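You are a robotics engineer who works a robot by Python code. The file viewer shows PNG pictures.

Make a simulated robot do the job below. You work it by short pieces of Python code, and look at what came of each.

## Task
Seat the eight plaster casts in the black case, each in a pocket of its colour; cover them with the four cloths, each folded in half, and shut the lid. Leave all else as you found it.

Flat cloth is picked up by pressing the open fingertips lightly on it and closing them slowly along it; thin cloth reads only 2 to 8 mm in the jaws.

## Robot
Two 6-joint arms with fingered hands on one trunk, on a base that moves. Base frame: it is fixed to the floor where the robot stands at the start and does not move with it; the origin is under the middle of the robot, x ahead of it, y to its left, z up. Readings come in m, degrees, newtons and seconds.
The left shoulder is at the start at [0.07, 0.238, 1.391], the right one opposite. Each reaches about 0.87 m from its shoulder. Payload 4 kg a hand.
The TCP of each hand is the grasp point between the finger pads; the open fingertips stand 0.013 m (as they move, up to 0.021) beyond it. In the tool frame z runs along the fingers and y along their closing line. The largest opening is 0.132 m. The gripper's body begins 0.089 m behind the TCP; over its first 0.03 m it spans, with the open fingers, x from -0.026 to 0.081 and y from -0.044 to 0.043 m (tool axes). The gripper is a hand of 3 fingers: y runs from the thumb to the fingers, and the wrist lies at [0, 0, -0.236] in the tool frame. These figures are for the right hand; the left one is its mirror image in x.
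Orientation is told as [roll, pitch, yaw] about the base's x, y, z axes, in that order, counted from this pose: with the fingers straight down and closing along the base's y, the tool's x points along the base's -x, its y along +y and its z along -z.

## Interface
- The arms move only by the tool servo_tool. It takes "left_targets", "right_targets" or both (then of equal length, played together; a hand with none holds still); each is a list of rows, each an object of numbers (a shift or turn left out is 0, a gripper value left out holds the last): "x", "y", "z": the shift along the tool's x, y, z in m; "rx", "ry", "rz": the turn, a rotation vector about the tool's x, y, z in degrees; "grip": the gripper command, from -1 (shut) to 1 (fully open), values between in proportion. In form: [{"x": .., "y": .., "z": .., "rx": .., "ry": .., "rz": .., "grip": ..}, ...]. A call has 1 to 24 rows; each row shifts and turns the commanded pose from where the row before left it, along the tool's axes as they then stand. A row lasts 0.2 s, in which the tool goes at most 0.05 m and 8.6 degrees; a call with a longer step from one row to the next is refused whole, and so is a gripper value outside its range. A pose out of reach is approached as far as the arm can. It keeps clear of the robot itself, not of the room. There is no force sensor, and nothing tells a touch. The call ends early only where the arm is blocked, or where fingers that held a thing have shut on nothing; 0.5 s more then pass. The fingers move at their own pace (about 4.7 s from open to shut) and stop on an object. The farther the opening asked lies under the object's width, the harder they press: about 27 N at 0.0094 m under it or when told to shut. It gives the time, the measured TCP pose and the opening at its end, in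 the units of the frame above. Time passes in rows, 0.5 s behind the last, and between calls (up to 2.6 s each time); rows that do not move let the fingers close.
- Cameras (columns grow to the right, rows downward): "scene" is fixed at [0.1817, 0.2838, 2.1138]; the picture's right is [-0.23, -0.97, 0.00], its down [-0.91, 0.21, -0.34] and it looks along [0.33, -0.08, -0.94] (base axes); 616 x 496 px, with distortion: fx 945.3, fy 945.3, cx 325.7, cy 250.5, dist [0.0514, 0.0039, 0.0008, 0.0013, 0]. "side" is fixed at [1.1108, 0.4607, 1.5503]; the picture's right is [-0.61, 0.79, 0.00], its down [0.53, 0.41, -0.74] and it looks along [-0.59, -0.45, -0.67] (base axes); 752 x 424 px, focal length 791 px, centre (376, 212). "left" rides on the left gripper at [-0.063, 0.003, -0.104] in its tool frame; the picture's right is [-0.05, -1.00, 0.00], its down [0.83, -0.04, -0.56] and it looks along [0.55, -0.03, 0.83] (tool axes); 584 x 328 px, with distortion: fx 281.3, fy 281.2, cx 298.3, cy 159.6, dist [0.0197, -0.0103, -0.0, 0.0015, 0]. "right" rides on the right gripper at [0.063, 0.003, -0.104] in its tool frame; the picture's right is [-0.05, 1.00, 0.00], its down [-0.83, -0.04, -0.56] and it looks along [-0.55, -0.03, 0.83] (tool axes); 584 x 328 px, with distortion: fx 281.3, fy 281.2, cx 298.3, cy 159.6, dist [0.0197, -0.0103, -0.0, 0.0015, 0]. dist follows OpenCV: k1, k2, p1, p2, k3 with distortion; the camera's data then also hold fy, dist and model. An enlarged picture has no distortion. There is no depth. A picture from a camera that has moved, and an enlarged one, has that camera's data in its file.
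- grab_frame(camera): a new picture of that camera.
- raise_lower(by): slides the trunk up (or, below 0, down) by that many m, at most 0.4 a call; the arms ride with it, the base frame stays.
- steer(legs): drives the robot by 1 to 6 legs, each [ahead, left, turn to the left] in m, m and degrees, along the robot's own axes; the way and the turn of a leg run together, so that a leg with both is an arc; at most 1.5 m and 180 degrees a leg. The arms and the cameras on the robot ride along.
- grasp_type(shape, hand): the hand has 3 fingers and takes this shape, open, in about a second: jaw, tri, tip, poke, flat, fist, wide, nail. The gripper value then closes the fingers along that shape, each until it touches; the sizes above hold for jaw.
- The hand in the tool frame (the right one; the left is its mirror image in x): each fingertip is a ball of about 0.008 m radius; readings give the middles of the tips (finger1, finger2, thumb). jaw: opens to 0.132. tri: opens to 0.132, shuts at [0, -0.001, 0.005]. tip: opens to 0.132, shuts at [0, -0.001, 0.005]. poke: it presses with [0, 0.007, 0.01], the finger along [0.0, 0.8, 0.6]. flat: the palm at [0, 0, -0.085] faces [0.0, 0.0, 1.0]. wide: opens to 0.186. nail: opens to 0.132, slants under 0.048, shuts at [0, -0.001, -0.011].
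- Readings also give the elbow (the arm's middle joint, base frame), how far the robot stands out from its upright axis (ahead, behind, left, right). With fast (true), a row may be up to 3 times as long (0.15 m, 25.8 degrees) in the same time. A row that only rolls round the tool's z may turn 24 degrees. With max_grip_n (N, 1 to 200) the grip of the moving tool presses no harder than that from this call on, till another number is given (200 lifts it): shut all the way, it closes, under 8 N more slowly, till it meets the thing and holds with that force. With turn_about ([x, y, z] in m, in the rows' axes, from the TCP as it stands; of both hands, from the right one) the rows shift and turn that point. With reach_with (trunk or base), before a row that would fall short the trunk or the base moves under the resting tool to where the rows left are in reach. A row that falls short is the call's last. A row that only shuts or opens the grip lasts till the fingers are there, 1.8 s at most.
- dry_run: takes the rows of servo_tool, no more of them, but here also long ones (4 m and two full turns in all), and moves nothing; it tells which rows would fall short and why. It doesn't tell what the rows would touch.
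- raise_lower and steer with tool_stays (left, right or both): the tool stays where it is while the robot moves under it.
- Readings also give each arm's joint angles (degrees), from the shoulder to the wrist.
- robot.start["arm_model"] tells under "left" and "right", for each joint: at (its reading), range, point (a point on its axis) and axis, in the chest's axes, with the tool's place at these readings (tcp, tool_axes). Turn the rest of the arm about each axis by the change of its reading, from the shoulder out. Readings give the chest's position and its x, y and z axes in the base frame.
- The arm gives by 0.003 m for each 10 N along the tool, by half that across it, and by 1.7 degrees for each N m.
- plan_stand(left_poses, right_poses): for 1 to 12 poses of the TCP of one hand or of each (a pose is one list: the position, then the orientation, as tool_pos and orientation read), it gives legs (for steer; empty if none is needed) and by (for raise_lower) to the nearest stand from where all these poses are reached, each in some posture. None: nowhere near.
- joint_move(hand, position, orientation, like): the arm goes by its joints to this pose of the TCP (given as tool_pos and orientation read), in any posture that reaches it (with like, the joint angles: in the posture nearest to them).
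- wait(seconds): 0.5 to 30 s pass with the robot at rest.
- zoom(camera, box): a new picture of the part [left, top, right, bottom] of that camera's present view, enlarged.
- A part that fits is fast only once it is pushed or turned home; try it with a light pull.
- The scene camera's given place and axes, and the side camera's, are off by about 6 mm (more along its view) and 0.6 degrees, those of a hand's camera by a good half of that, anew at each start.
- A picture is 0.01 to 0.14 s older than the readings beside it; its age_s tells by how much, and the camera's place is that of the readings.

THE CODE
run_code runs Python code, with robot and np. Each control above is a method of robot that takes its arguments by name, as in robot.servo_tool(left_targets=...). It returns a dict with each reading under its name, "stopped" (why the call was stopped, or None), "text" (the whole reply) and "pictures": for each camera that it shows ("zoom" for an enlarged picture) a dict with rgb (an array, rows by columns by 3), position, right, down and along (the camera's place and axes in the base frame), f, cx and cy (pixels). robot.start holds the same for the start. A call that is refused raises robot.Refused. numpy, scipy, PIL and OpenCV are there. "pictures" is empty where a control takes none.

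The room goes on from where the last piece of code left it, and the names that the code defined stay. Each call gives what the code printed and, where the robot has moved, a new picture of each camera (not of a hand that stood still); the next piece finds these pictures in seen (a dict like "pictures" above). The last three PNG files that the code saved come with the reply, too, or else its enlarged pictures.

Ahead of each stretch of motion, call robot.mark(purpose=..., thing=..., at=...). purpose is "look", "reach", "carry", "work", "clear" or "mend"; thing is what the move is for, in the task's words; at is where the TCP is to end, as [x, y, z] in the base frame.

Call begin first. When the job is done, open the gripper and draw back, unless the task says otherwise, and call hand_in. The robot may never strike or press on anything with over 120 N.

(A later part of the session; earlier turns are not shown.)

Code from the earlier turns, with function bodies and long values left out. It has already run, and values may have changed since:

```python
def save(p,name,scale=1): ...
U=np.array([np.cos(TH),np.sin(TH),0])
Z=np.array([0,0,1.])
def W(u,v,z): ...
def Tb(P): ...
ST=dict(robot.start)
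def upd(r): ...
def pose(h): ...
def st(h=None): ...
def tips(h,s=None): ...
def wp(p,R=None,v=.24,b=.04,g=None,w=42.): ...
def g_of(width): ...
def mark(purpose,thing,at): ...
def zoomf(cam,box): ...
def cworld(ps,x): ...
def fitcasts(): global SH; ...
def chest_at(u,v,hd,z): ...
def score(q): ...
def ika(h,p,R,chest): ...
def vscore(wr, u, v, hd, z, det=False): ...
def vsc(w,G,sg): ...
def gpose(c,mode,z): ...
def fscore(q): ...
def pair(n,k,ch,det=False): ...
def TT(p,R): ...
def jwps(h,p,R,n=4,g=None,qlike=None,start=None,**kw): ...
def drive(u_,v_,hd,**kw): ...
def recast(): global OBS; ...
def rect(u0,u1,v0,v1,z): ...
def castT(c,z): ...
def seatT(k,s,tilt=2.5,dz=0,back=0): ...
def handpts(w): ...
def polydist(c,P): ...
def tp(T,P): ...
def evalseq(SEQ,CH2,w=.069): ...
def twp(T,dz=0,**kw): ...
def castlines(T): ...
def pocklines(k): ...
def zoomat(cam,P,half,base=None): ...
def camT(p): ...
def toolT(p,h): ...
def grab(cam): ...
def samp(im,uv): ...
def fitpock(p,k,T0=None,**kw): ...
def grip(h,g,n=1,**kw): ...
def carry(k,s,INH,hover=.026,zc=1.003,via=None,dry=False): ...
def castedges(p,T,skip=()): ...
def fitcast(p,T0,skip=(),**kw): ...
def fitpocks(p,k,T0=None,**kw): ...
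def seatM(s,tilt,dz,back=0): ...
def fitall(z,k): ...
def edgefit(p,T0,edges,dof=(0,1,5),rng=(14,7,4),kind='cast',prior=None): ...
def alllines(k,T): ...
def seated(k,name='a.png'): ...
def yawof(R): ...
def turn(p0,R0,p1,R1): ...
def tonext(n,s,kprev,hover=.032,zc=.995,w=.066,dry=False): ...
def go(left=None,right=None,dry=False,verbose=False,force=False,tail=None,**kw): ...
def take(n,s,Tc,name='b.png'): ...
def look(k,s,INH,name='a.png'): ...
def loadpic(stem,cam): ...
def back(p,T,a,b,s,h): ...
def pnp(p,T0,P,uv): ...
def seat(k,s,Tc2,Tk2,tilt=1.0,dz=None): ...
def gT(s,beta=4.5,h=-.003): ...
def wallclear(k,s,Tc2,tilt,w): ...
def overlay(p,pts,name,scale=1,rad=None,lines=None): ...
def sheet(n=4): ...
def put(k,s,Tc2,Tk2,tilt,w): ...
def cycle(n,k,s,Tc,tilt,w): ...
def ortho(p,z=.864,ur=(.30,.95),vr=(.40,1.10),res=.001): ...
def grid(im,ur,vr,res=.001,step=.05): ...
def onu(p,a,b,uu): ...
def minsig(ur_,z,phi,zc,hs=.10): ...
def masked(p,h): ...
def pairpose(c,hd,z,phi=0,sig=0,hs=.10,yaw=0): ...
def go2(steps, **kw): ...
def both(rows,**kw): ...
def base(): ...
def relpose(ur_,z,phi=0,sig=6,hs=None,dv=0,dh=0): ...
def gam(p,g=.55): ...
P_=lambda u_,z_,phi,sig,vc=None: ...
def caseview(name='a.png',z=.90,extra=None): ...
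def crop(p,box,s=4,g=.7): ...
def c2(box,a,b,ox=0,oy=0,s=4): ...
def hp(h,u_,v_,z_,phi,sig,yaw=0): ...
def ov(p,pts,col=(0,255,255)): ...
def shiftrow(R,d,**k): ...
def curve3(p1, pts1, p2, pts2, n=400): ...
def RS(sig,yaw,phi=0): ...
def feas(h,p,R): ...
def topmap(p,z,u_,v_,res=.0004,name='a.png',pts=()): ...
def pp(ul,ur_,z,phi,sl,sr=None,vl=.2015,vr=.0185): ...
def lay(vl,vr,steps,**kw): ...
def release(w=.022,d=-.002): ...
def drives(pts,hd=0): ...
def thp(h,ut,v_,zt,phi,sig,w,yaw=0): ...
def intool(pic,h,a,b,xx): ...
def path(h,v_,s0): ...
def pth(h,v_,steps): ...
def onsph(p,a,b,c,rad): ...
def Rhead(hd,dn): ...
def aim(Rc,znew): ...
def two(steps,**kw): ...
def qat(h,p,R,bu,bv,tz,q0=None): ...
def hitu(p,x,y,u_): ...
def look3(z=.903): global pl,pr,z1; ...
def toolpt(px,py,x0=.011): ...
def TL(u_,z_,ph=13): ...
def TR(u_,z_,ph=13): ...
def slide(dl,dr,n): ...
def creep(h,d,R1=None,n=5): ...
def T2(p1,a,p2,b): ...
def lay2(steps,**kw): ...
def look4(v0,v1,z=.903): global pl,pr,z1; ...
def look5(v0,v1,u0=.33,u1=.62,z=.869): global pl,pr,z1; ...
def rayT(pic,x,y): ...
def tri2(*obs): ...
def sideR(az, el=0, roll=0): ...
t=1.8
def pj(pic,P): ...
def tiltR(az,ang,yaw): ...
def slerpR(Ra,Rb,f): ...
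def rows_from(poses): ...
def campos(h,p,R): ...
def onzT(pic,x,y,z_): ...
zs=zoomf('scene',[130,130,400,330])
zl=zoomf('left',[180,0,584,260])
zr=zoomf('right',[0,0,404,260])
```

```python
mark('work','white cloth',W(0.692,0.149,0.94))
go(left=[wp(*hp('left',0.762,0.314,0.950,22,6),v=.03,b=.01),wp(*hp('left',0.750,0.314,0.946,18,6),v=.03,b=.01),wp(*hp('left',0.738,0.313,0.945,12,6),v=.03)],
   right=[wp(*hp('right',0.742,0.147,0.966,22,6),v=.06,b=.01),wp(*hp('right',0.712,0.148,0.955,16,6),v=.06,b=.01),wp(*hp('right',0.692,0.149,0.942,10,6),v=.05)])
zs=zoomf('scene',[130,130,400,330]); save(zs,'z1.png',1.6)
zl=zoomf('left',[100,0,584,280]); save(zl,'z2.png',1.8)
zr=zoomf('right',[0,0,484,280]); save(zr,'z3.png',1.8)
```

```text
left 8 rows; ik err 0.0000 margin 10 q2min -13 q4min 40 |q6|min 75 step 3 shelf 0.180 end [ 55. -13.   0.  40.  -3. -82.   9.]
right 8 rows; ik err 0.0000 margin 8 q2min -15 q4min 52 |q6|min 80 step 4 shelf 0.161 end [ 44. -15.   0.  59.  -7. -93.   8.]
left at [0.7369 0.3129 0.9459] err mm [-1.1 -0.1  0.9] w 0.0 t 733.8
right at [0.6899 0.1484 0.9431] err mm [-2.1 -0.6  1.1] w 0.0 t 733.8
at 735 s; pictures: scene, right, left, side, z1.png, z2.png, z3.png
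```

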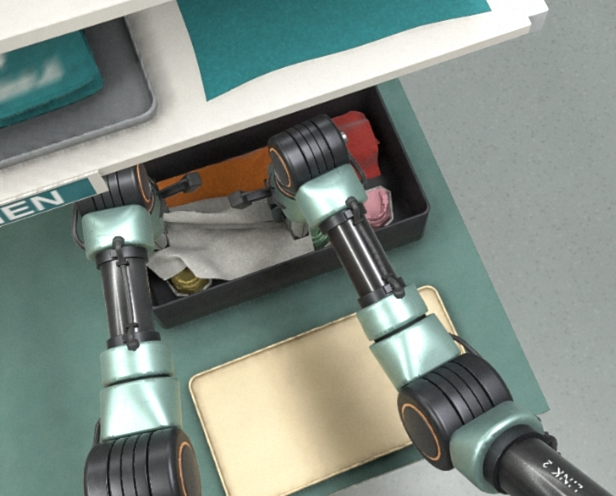

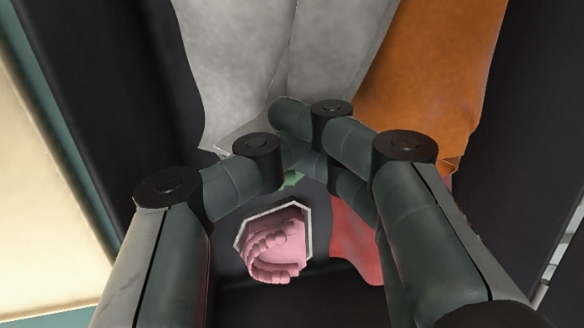

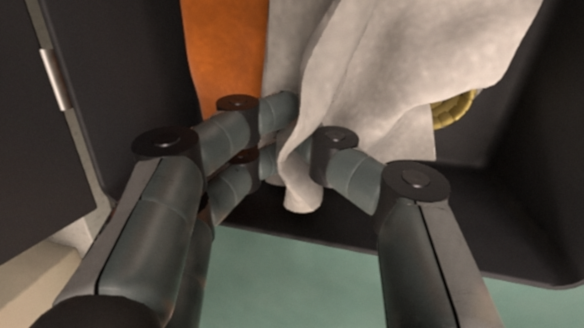

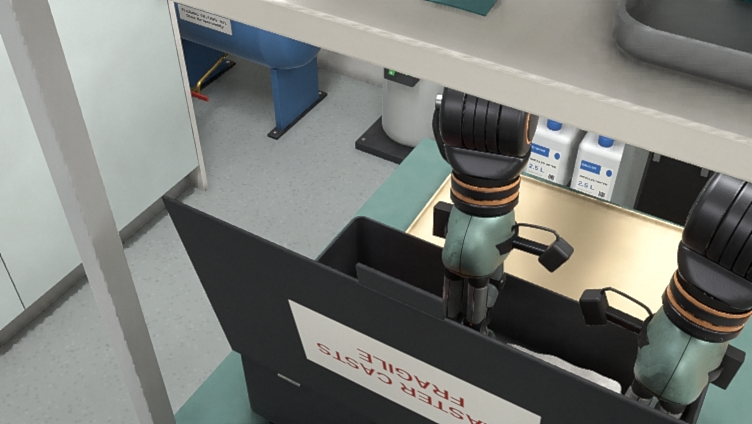

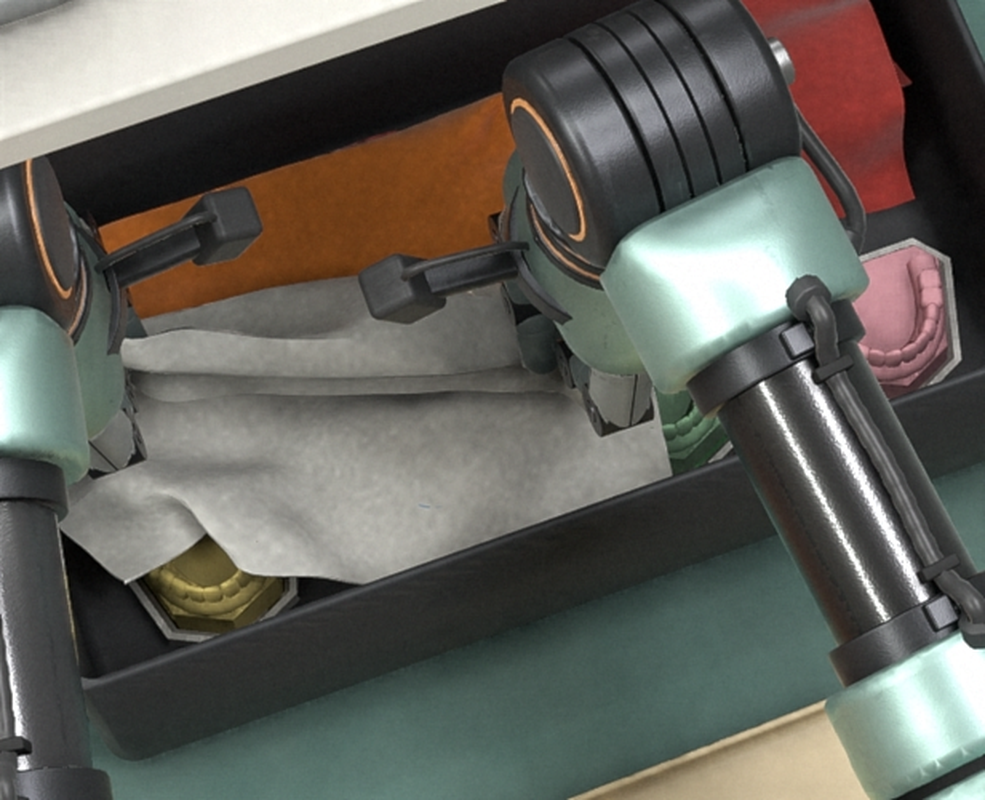

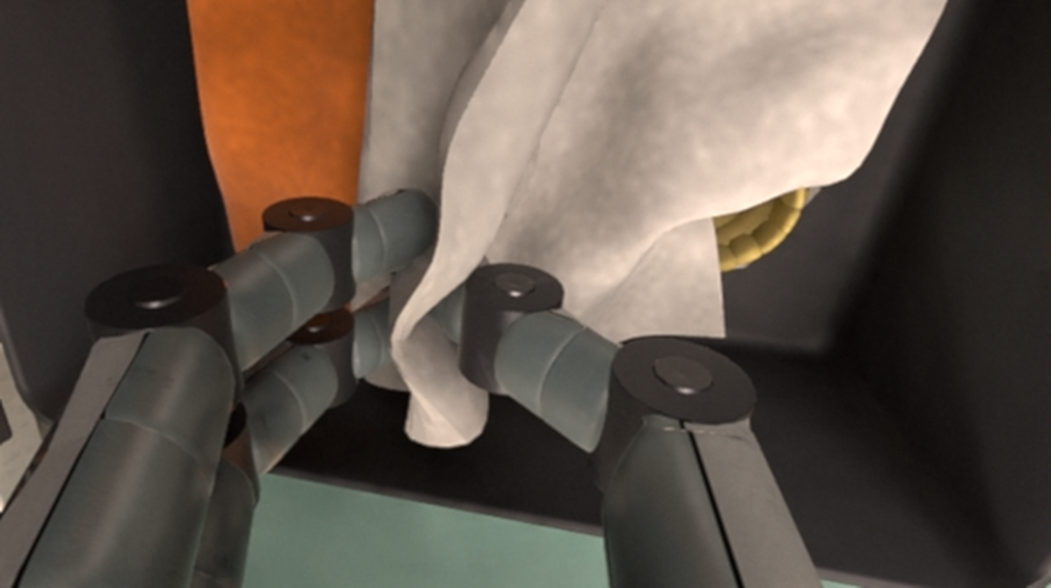

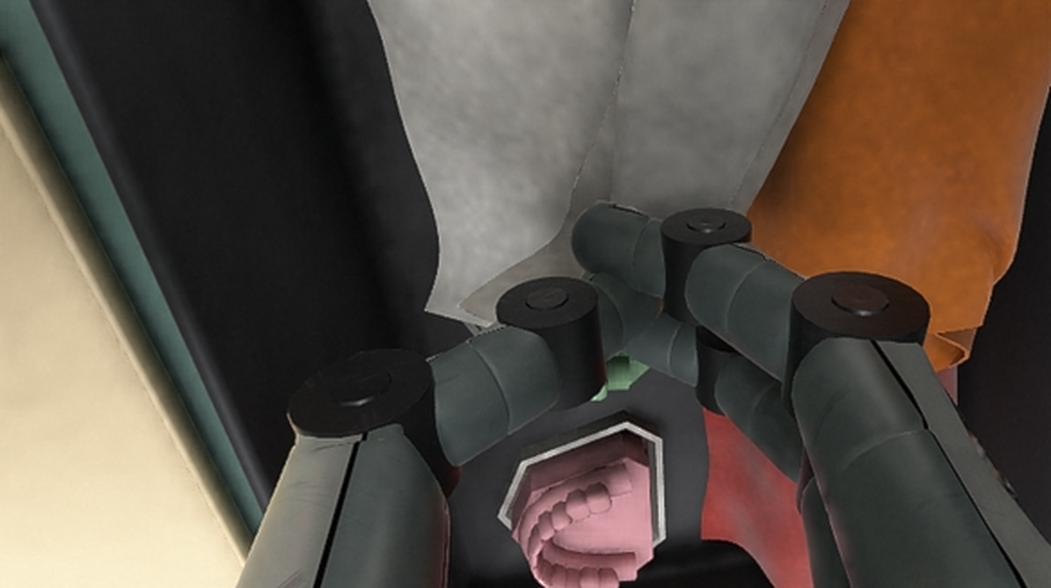

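```python
for nm,p,z_ in [('foldL',(150,317),0.925),('foldM',(330,280),0.925),('foldR',(495,285),0.925),('hemL',(170,400),0.925),('hemM',(350,392),0.925),('hemR',(545,390),0.93),('B',(128,582),0.9),('low',(365,582),0.9)]:
    print(nm,onzT(zs,p[0]/1.6,p[1]/1.6,z_))
print('C',onzT(zr,425/t,309/t,0.903)); 
for z_ in (0.92,0.93,0.94): print('D',onzT(zr,459/t,307/t,z_))
print('foldR',onzT(zr,750/t,208/t,0.92),onzT(zr,848/t,5/t,0.92))
print('hem',[onzT(zr,x/t,y/t,0.93) for x,y in [(572,200),(610,80),(630,5)]])
print('B',onzT(zl,723/t,335/t,0.9),'foldL',onzT(zl,360/t,190/t,0.925),onzT(zl,375/t,5/t,0.925), onzT(zl,365/t,380/t,0.92))
zs2=zoomf('scene',[150,180,330,300]); save(zs2,'z1.png',1.7)
```

```text
foldL [0.7589 0.2911 0.925 ]
foldM [0.7491 0.2237 0.925 ]
foldR [0.725  0.1668 0.925 ]
hemL [0.7246 0.2942 0.925 ]
hemM [0.7038 0.2311 0.925 ]
hemR [0.6768 0.164  0.93  ]
B [0.6719 0.3314 0.9   ]
low [0.6406 0.2495 0.9   ]
C [0.6366 0.1328 0.903 ]
D [0.6485 0.1397 0.92  ]
D [0.6503 0.144  0.93  ]
D [0.6521 0.1484 0.94  ]
foldR [0.7213 0.1572 0.92  ] [0.7414 0.1996 0.92  ]
hem [array([0.678 , 0.1658, 0.93  ]), array([0.6878, 0.1888, 0.93  ]), array([0.6925, 0.2016, 0.93  ])]
B [0.6641 0.3338 0.9   ] foldL [0.7595 0.2974 0.925 ] [0.7559 0.2593 0.925 ] [0.7603 0.3534 0.92  ]
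at 738 s; pictures: z1.png
```

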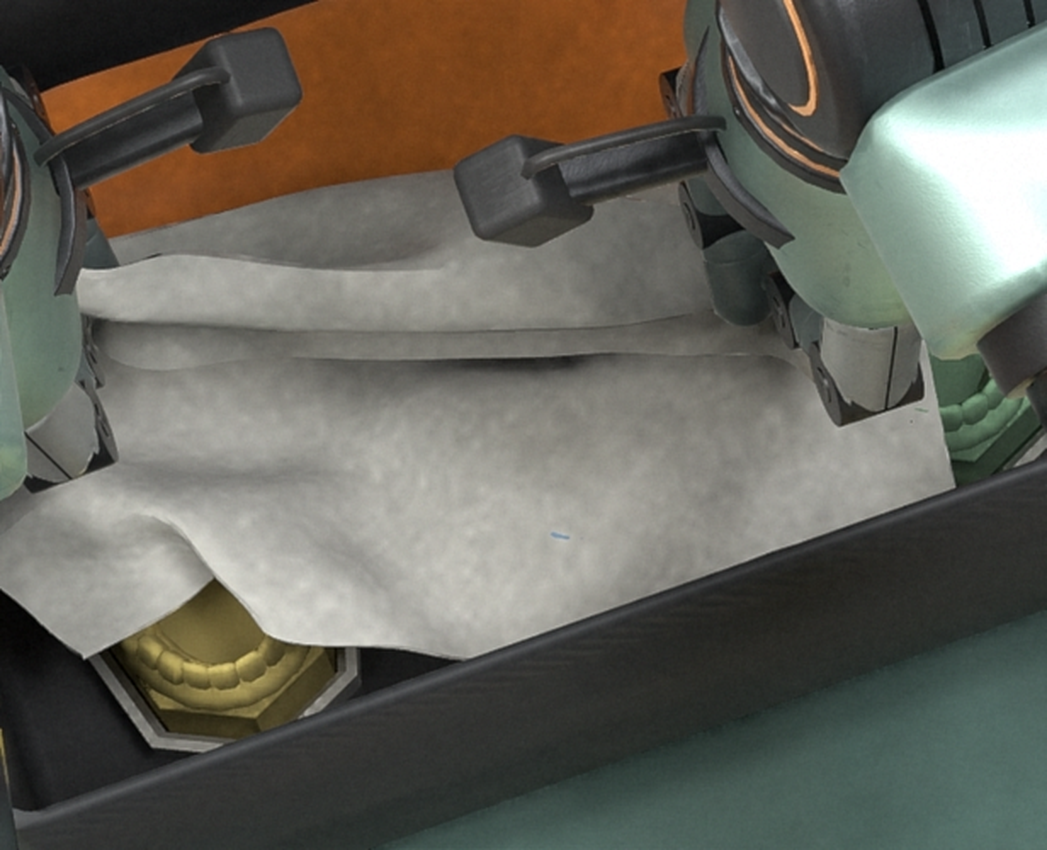

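```python
pl_,Rl_=pose('left')
mark('clear','white cloth',pl_-0.03*U+0.06*Z)
g=g_of(0.07)
rows=[shiftrow(Rl_,-0.003*U,grip=g)]*4+[shiftrow(Rl_,-0.003*U+0.005*Z,grip=g)]*2+[shiftrow(Rl_,-0.003*U+0.012*Z,grip=g)]*4
r=robot.servo_tool(left_targets=rows); upd(r); print(r['stopped']); st()
zs=zoomf('scene',[130,160,360,320]); save(zs,'z1.png',1.7)
zl=zoomf('left',[100,0,584,280]); save(zl,'z2.png',1.8)
zr=zoomf('right',[0,0,484,280]); save(zr,'z3.png',1.8)
```

```text
None
left T [0.7072 0.3127 1.0042] ori [12.2, -5.7, -83.9] w 0.0688 q [48.2, -15.5, 0.0, 62.6, -6.8, -98.4, 8.2]
right T [0.6902 0.149  0.9428] ori [10.1, 5.9, -81.7] w 0.0 q [43.3, -15.2, 0.0, 60.3, -6.7, -93.3, 7.8]
t 741.1 base [0.0022, 0.2323, 7.1] chest [0.0074, 0.234, 1.3319]
at 741 s; pictures: scene, left, side, z1.png, z2.png, z3.png
```

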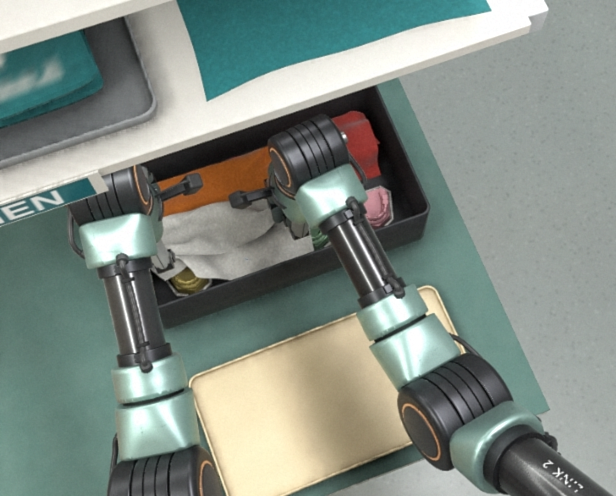

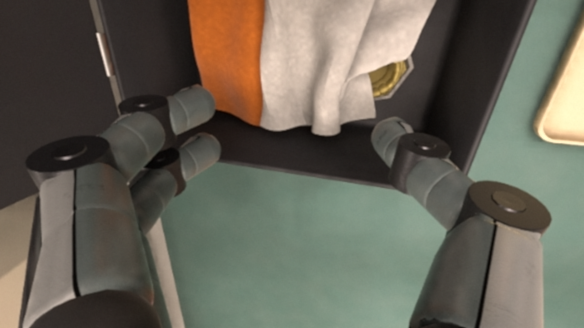

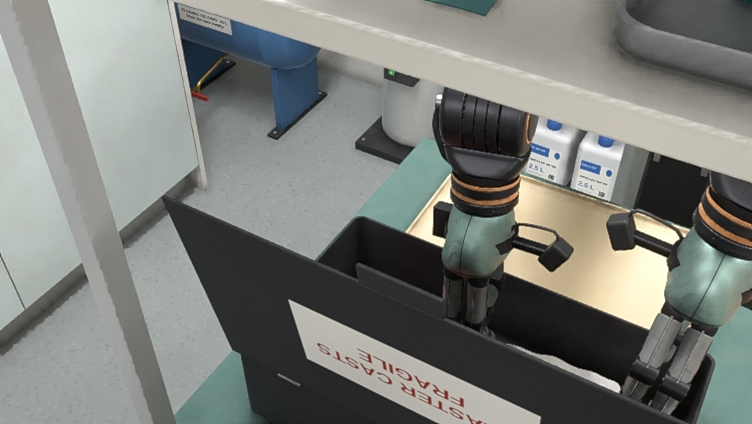

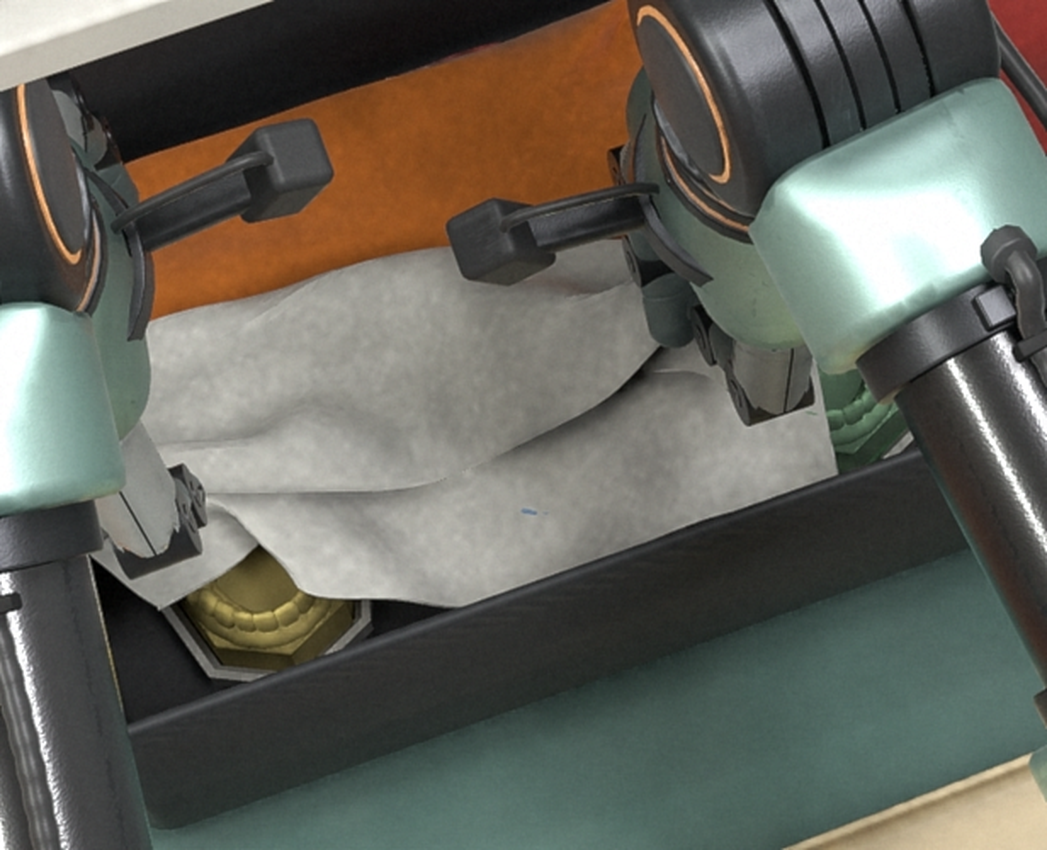

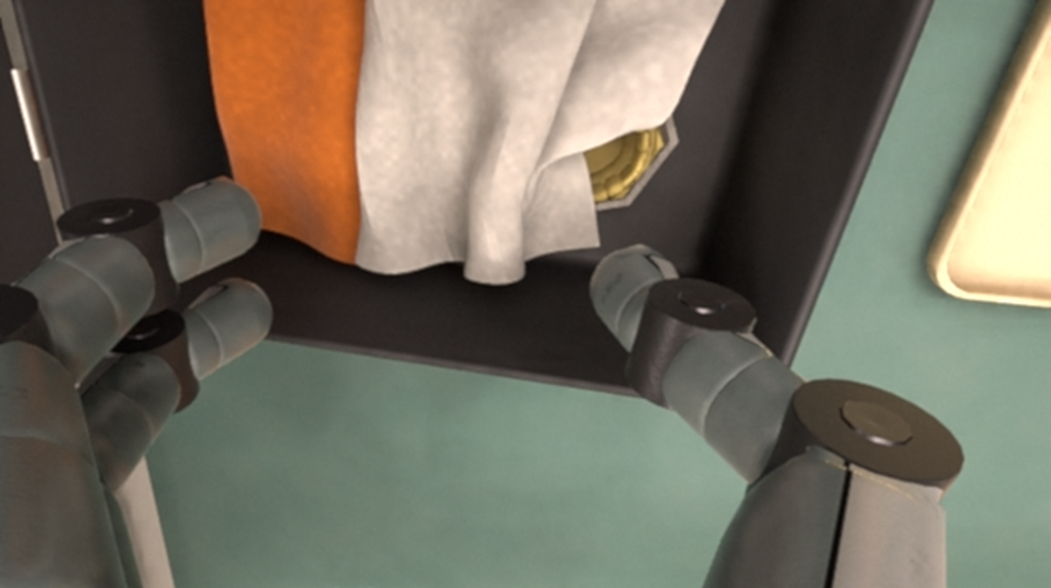

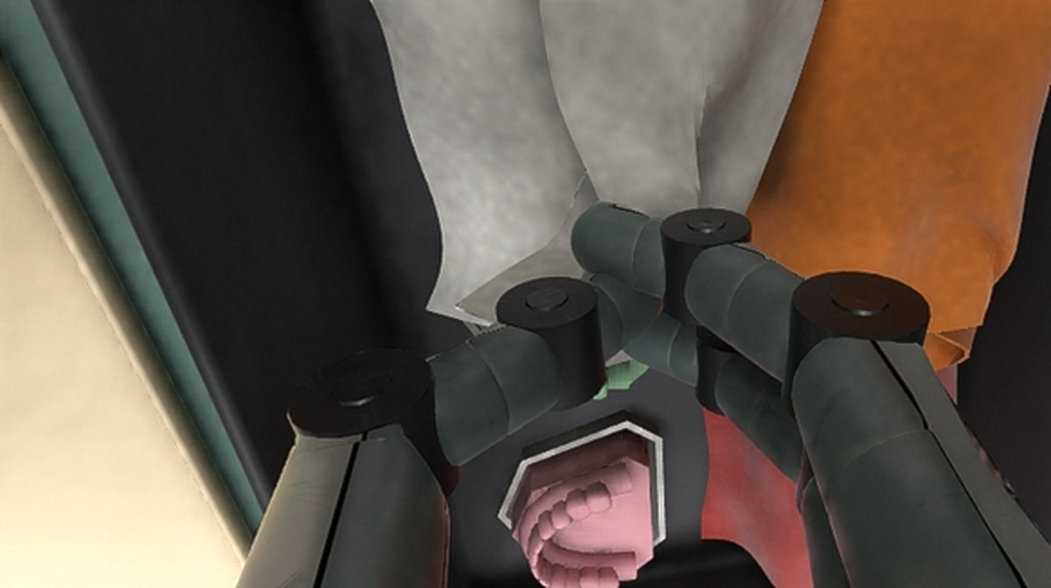

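```python
zl=zoomf('left',[250,20,430,160]); save(zl,'z2.png',1.8)
zs=zoomf('scene',[150,205,270,300]); save(zs,'z1.png',1.6)
print(Tb(np.array(zl['position'])))
```

```text
[0.6855 0.26   1.1159]
at 741 s; pictures: z2.png, z1.png
```

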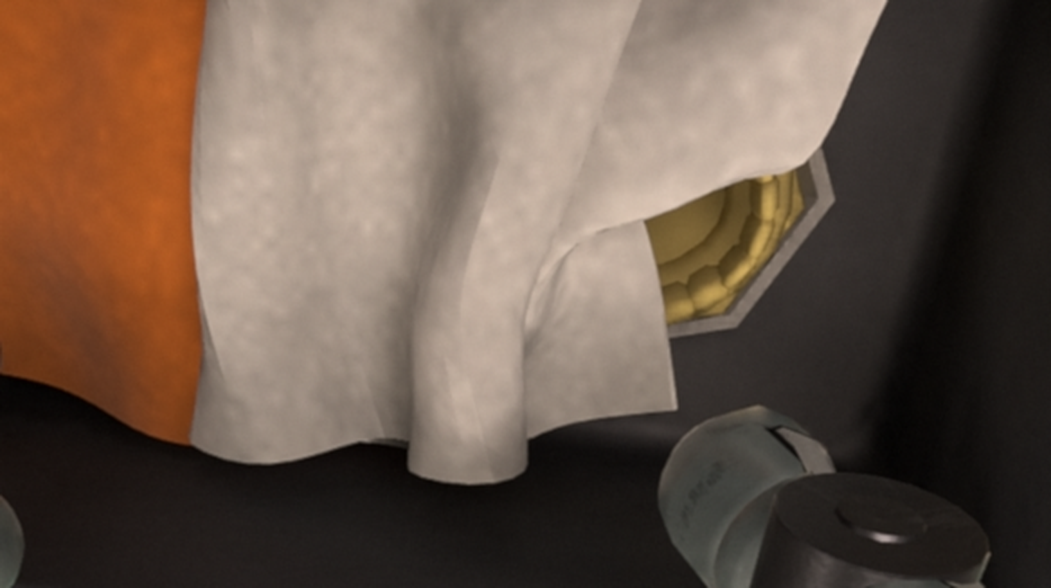

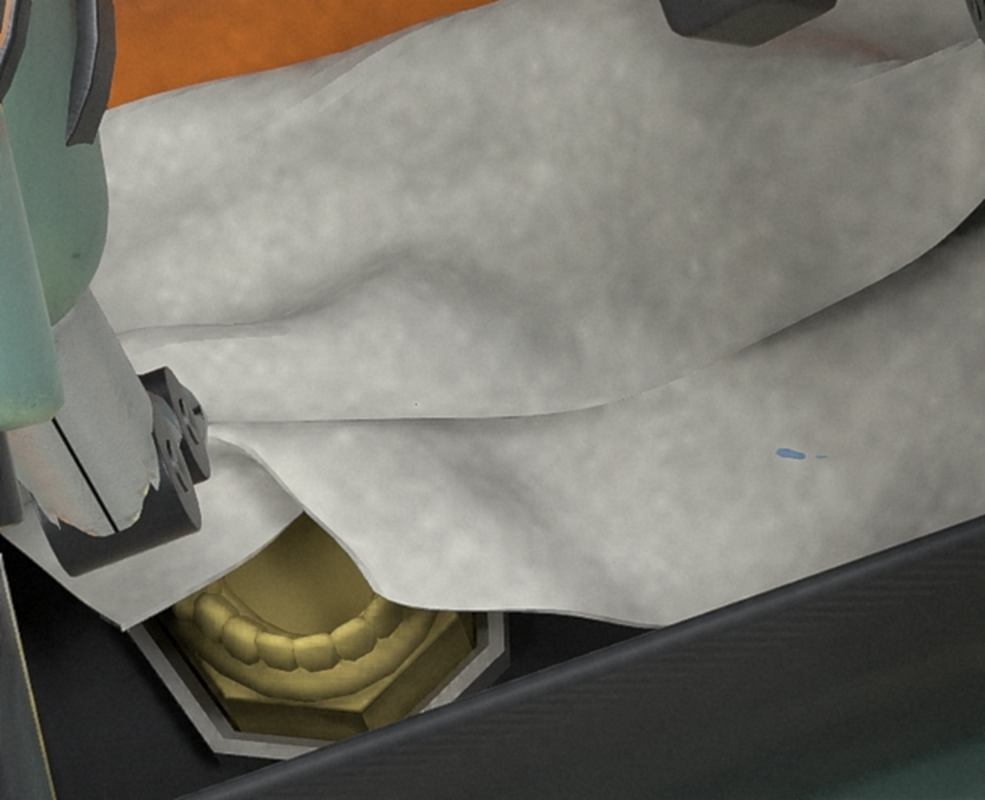

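```python
q=1.6
print('B',tri2((zs,122/q,630/q),(zl,676/t,410/t)))
print('x',tri2((zs,303/q,512/q),(zl,645/t,218/t)))
print('rip',tri2((zs,240/q,445/q),(zl,575/t,246/t)))
print('k',tri2((zs,380/q,595/q),(zl,815/t,158/t)))
print('bump',tri2((zs,405/q,275/q),(zl,485/t,130/t)))
def onv(pic,x,y,v_):
    o,d=rayT(pic,x,y); To=Tb(o); Td=Tb(o+d)-To; return np.round(To+Td*(v_-To[1])/Td[1],4)
for v_ in (0.335,0.345,0.352):
    print(v_,[onv(zl,x/t,y/t,v_) for x,y in [(190,443),(260,463),(365,440),(408,468),(468,484),(527,468),(530,438)]])
for z_ in (0.915,0.93):
    print(z_,[onzT(zl,x/t,y/t,z_) for x,y in [(640,0),(600,120),(560,230),(525,330)]])
    print(z_,[onzT(zs,x/q,y/q,z_) for x,y in [(208,423),(400,419),(600,405),(130,333),(270,320)]])
```

```text
B (array([0.6677, 0.3305, 0.9074]), [1.3, 1.3])
x (array([0.6778, 0.2976, 0.906 ]), [0.2, 0.2])
rip (array([0.6889, 0.3025, 0.9141]), [1.2, 1.2])
k (array([0.6551, 0.2874, 0.9166]), [2.8, 2.8])
bump (array([0.7001, 0.2751, 0.94  ]), [6.7, 6.7])
0.335 [array([0.7474, 0.335 , 0.9367]), array([0.7338, 0.335 , 0.9413]), array([0.7194, 0.335 , 0.9256]), array([0.7102, 0.335 , 0.9356]), array([0.6998, 0.335 , 0.9391]), array([0.6911, 0.335 , 0.9292]), array([0.6917, 0.335 , 0.915 ])]
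0.345 [array([0.7556, 0.345 , 0.9128]), array([0.7402, 0.345 , 0.9181]), array([0.7239, 0.345 , 0.9002]), array([0.7135, 0.345 , 0.9116]), array([0.7017, 0.345 , 0.9155]), array([0.6918, 0.345 , 0.9043]), array([0.6925, 0.345 , 0.8882])]
0.352 [array([0.7614, 0.352 , 0.896 ]), array([0.7448, 0.352 , 0.9018]), array([0.7271, 0.352 , 0.8824]), array([0.7158, 0.352 , 0.8947]), array([0.703, 0.352, 0.899]), array([0.6924, 0.352 , 0.8869]), array([0.6931, 0.352 , 0.8694])]
0.915 [array([0.6838, 0.2648, 0.915 ]), array([0.6872, 0.2818, 0.915 ]), array([0.6911, 0.2989, 0.915 ]), array([0.6948, 0.3158, 0.915 ])]
0.915 [array([0.6946, 0.3073, 0.915 ]), array([0.684 , 0.2777, 0.915 ]), array([0.6746, 0.2463, 0.915 ]), array([0.7143, 0.3146, 0.915 ]), array([0.7082, 0.2923, 0.915 ])]
0.93 [array([0.6839, 0.2645, 0.93  ]), array([0.6871, 0.2802, 0.93  ]), array([0.6907, 0.296 , 0.93  ]), array([0.6941, 0.3117, 0.93  ])]
0.93 [array([0.6886, 0.3067, 0.93  ]), array([0.6782, 0.2775, 0.93  ]), array([0.6689, 0.2465, 0.93  ]), array([0.708 , 0.3139, 0.93  ]), array([0.702 , 0.2919, 0.93  ])]
at 741 s; pictures: none, as the robot has not moved
```

```python
mark('mend','white cloth',W(0.701,0.321,0.940))
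go(left=[wp(*hp('left',0.702,0.320,0.975,6,4),v=.04,g=g_of(0.030),b=.01),wp(*hp('left',0.701,0.321,0.944,4,3),v=.04)])
zl=zoomf('left',[150,40,450,240]); save(zl,'z2.png',1.8)
```

```text
left 8 rows; ik err 0.0000 margin 8 q2min -15 q4min 41 |q6|min 92 step 3 shelf 0.127 end [ 54. -13.   0.  41.  -5. -92.  10.]
left at [0.7009 0.3212 0.9443] err mm [-0.1  0.2  0.3] w 0.0292 t 743.2
at 743 s; pictures: scene, left, side, z2.png
```

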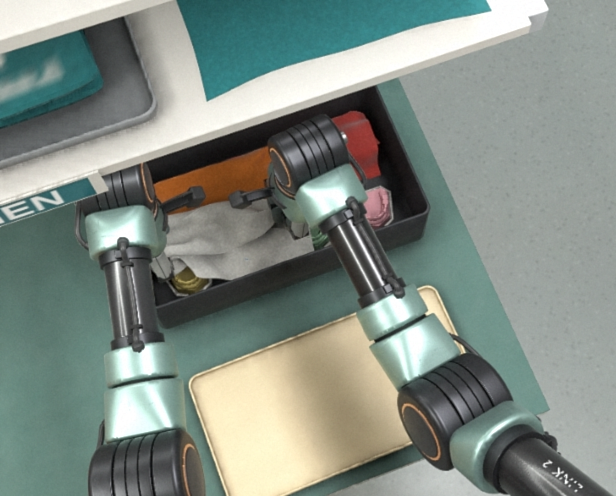

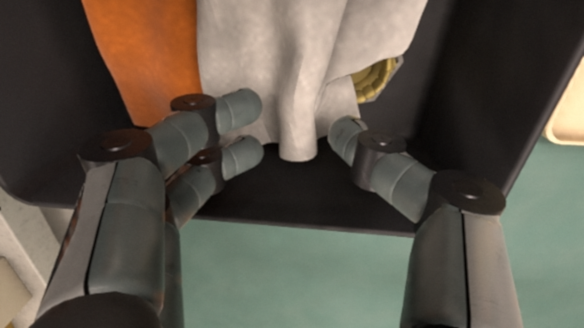

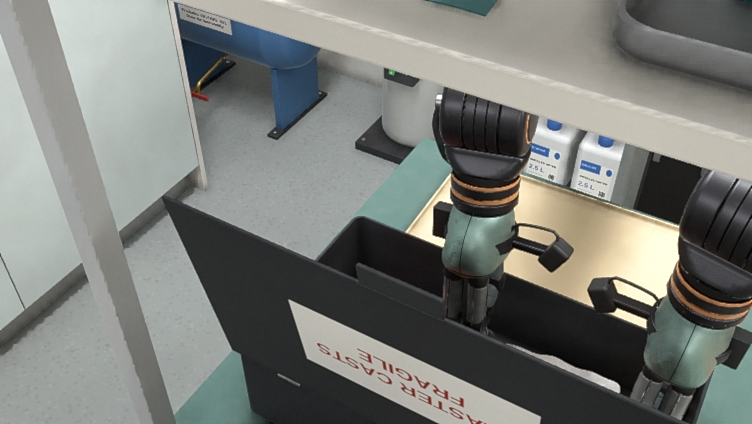

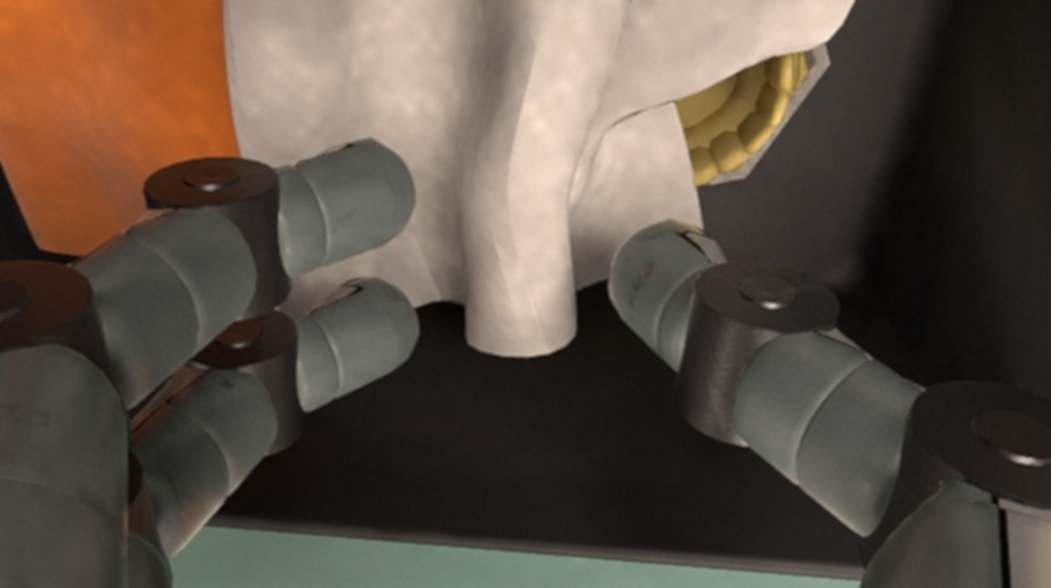

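```python
for v_ in (0.335,0.345,0.352):
    print(v_,[onv(zl,x/t,y/t,v_) for x,y in [(445,301),(467,342),(521,357),(577,335),(578,288)]])
print([np.round(Tb(p),4) for p in tips('left')])
```

```text
0.335 [array([0.7156, 0.335 , 0.9191]), array([0.7097, 0.335 , 0.9335]), array([0.7002, 0.335 , 0.9372]), array([0.691 , 0.335 , 0.9284]), array([0.691 , 0.335 , 0.9099])]
0.345 [array([0.7184, 0.345 , 0.9002]), array([0.7117, 0.345 , 0.9166]), array([0.7009, 0.345 , 0.9207]), array([0.6904, 0.345 , 0.9107]), array([0.6904, 0.345 , 0.8896])]
0.352 [array([0.7204, 0.352 , 0.8869]), array([0.7131, 0.352 , 0.9047]), array([0.7014, 0.352 , 0.9092]), array([0.69  , 0.352 , 0.8983]), array([0.69  , 0.352 , 0.8754])]
[array([0.7234, 0.3081, 0.9402]), array([0.7242, 0.3323, 0.94  ]), array([0.6775, 0.3205, 0.9388])]
at 743 s; pictures: none, as the robot has not moved
```

```python
mark('mend','white cloth',W(0.701,0.320,0.924))
go(left=[wp(*hp('left',0.701,0.320,0.9245,4,3),v=.04)],tail=None)
r=robot.servo_tool(left_targets=[dict(grip=-1.)]*2); upd(r); print(r['stopped'],ST['left_gripper_width'])
zl=zoomf('left',[150,20,500,240]); save(zl,'z2.png',1.8)
```

```text
left 3 rows; ik err 0.0000 margin 10 q2min -13 q4min 38 |q6|min 88 step 1 shelf 0.182 end [ 54. -13.   0.  38.  -5. -88.  10.]
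left at [0.7005 0.3197 0.9253] err mm [-0.5 -0.3  0.8] w 0.0292 t 744.9
None 0.0
at 747 s; pictures: scene, left, side, z2.png
```

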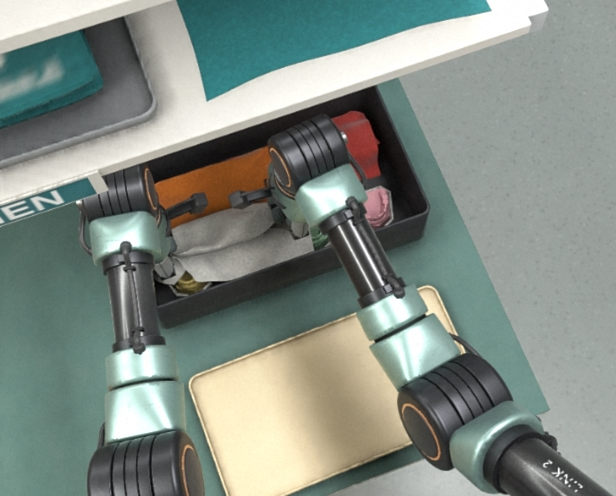

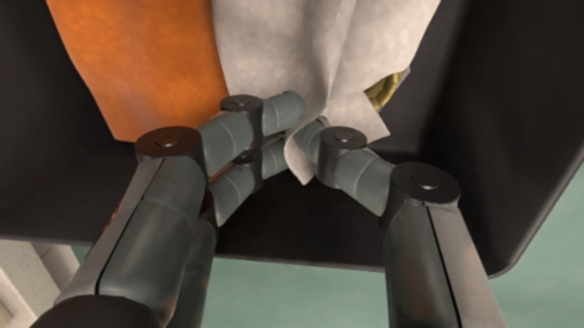

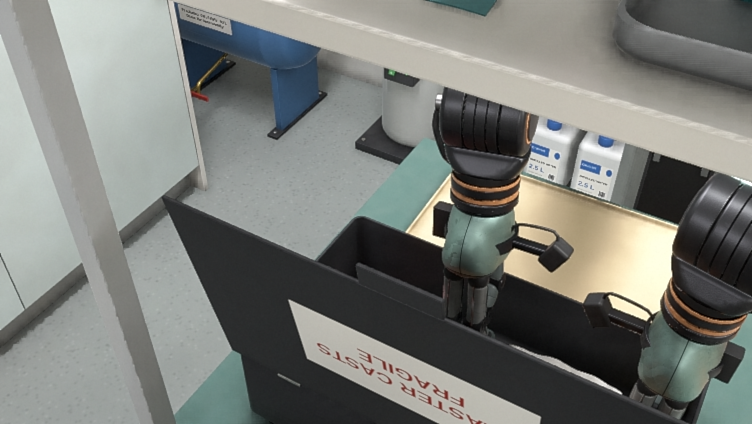

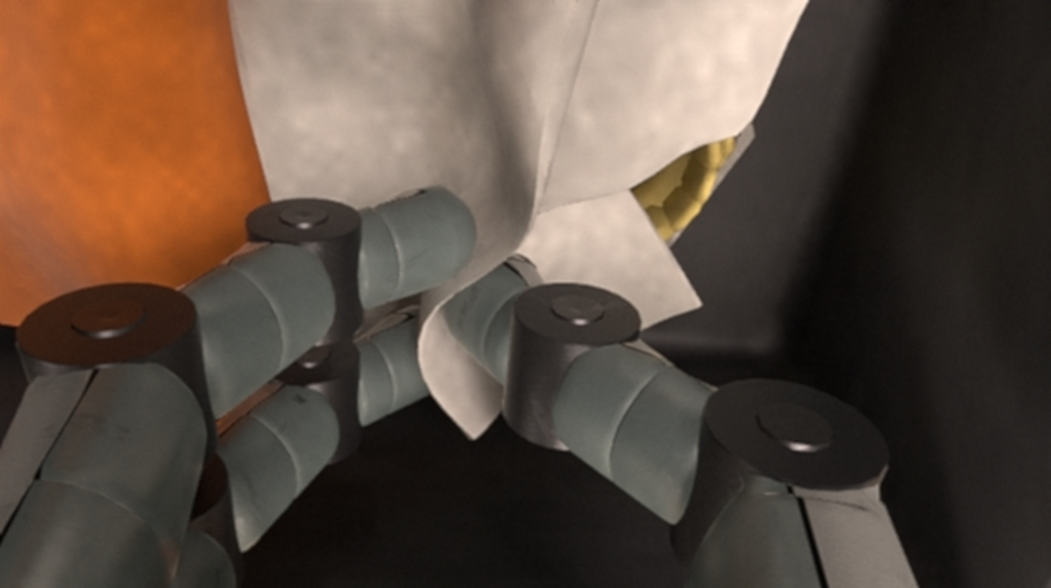

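```python
st()
mark('work','white cloth',W(0.666,0.318,0.942))
go(left=[wp(*hp('left',0.696,0.319,0.942,3,3),v=.04,b=.01),wp(*hp('left',0.666,0.318,0.943,0,3),v=.04)],
   right=[wp(*hp('right',0.689,0.149,0.943,8,5),v=.02,b=.01),wp(*hp('right',0.678,0.150,0.941,2,4),v=.02)])
zs=zoomf('scene',[130,160,360,320]); save(zs,'z1.png',1.7)
zl=zoomf('left',[100,0,584,280]); save(zl,'z2.png',1.8)
zr=zoomf('right',[0,0,484,280]); save(zr,'z3.png',1.8)
```

```text
left T [0.7004 0.3196 0.9249] ori [4.0, -3.2, -83.2] w 0.0 q [52.8, -13.5, 0.0, 40.9, -5.7, -89.8, 10.0]
right T [0.6902 0.1491 0.9428] ori [10.1, 5.9, -81.7] w 0.0 q [43.3, -15.2, 0.0, 60.3, -6.7, -93.3, 7.8]
t 746.9 base [0.0022, 0.2323, 7.1] chest [0.0076, 0.234, 1.3319]
left 6 rows; ik err 0.0000 margin 8 q2min -15 q4min 40 |q6|min 90 step 3 shelf 0.176 end [  49.  -15.    0.   51.   -7. -100.   10.]
right 6 rows; ik err 0.0000 margin 8 q2min -15 q4min 48 |q6|min 93 step 2 shelf 0.178 end [ 50. -15.   0.  48.  -6. -96.  10.]
left at [0.6658 0.3173 0.9432] err mm [-0.2 -0.7  0.2] w 0.0 t 749.4
right at [0.6782 0.1496 0.9417] err mm [ 0.2 -0.4  0.7] w 0.0 t 749.4
at 750 s; pictures: scene, right, left, side, z1.png, z2.png, z3.png
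```

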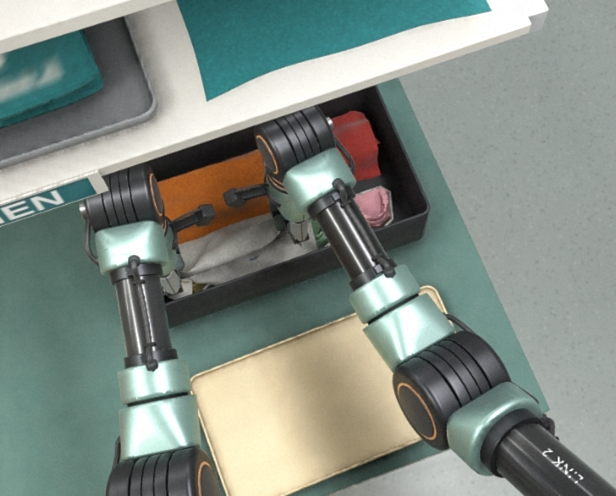

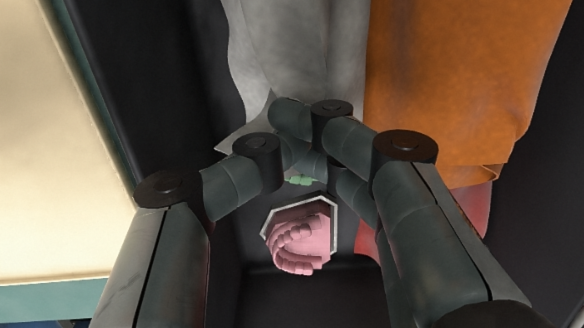

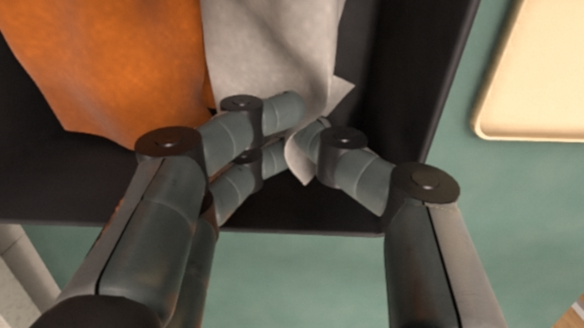

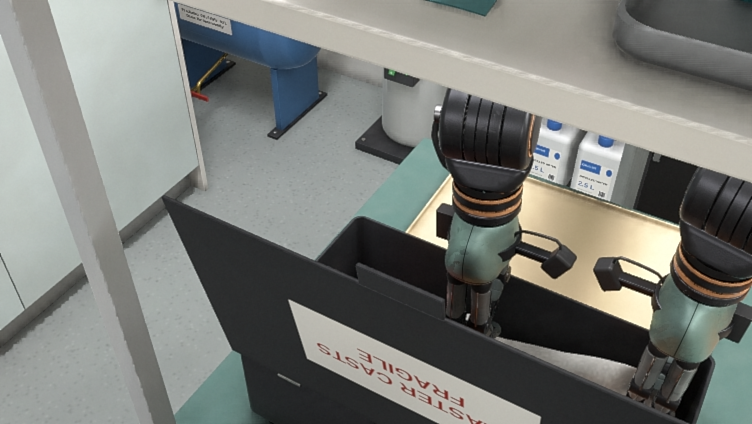

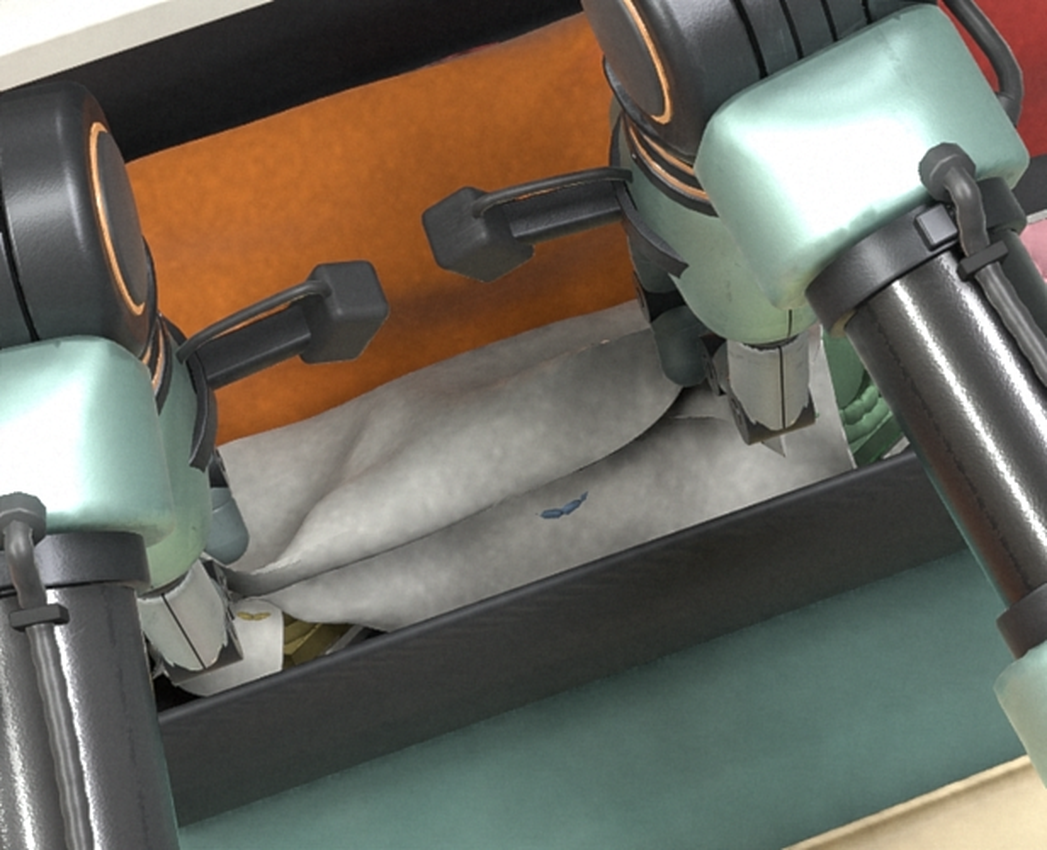

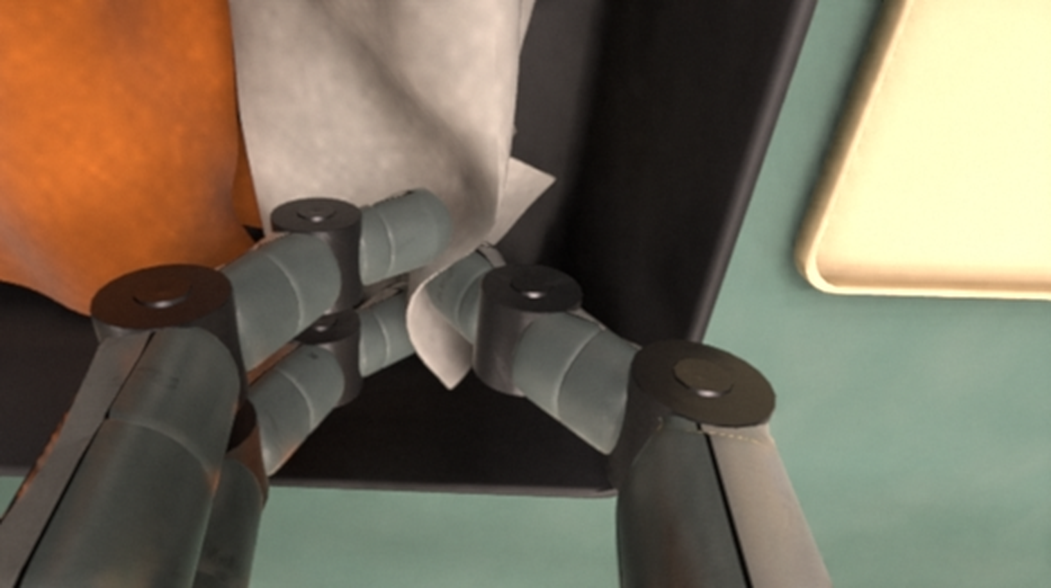

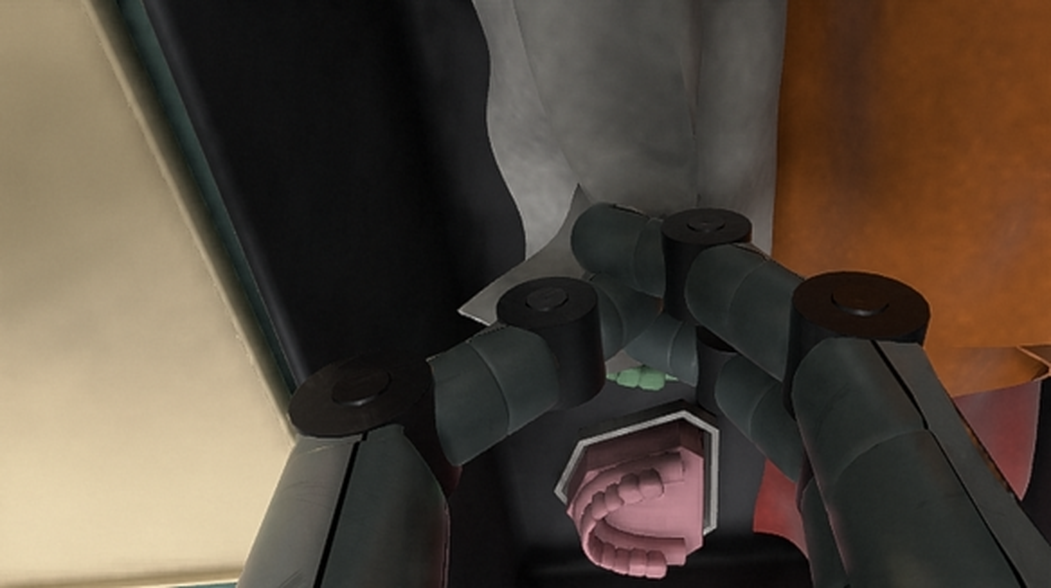

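```python
pl_,Rl_=pose('left'); pr_,Rr_=pose('right')
mark('clear','white cloth',pl_+0.06*Z)
g=g_of(0.028)
rl=[shiftrow(Rl_,0.001*U+0.001*Z,grip=g)]*3+[shiftrow(Rl_,0.001*U+0.004*Z,grip=g)]*3+[shiftrow(Rl_,0.002*U+0.012*Z,grip=g)]*4
rr=[shiftrow(Rr_,0.001*Z,grip=g)]*3+[shiftrow(Rr_,0.004*Z,grip=g)]*3+[shiftrow(Rr_,0.012*Z,grip=g)]*4
r=robot.servo_tool(left_targets=rl,right_targets=rr); upd(r); print(r['stopped']); st()
zs=zoomf('scene',[130,160,360,320]); save(zs,'z1.png',1.7)
zl=zoomf('left',[150,0,480,200]); save(zl,'z2.png',1.8)
zr=zoomf('right',[120,0,450,200]); save(zr,'z3.png',1.8)
```

```text
None
left T [0.6806 0.3183 1.0049] ori [0.0, -2.9, -82.5] w 0.0289 q [54.4, -14.9, 0.0, 52.4, -6.1, -106.9, 10.7]
right T [0.6782 0.1496 1.0049] ori [2.3, 4.0, -82.9] w 0.0278 q [51.5, -15.8, 0.0, 57.6, -6.7, -106.7, 10.2]
t 752.5 base [0.0022, 0.2323, 7.1] chest [0.0076, 0.234, 1.3319]
at 753 s; pictures: scene, right, left, side, z1.png, z2.png, z3.png
```

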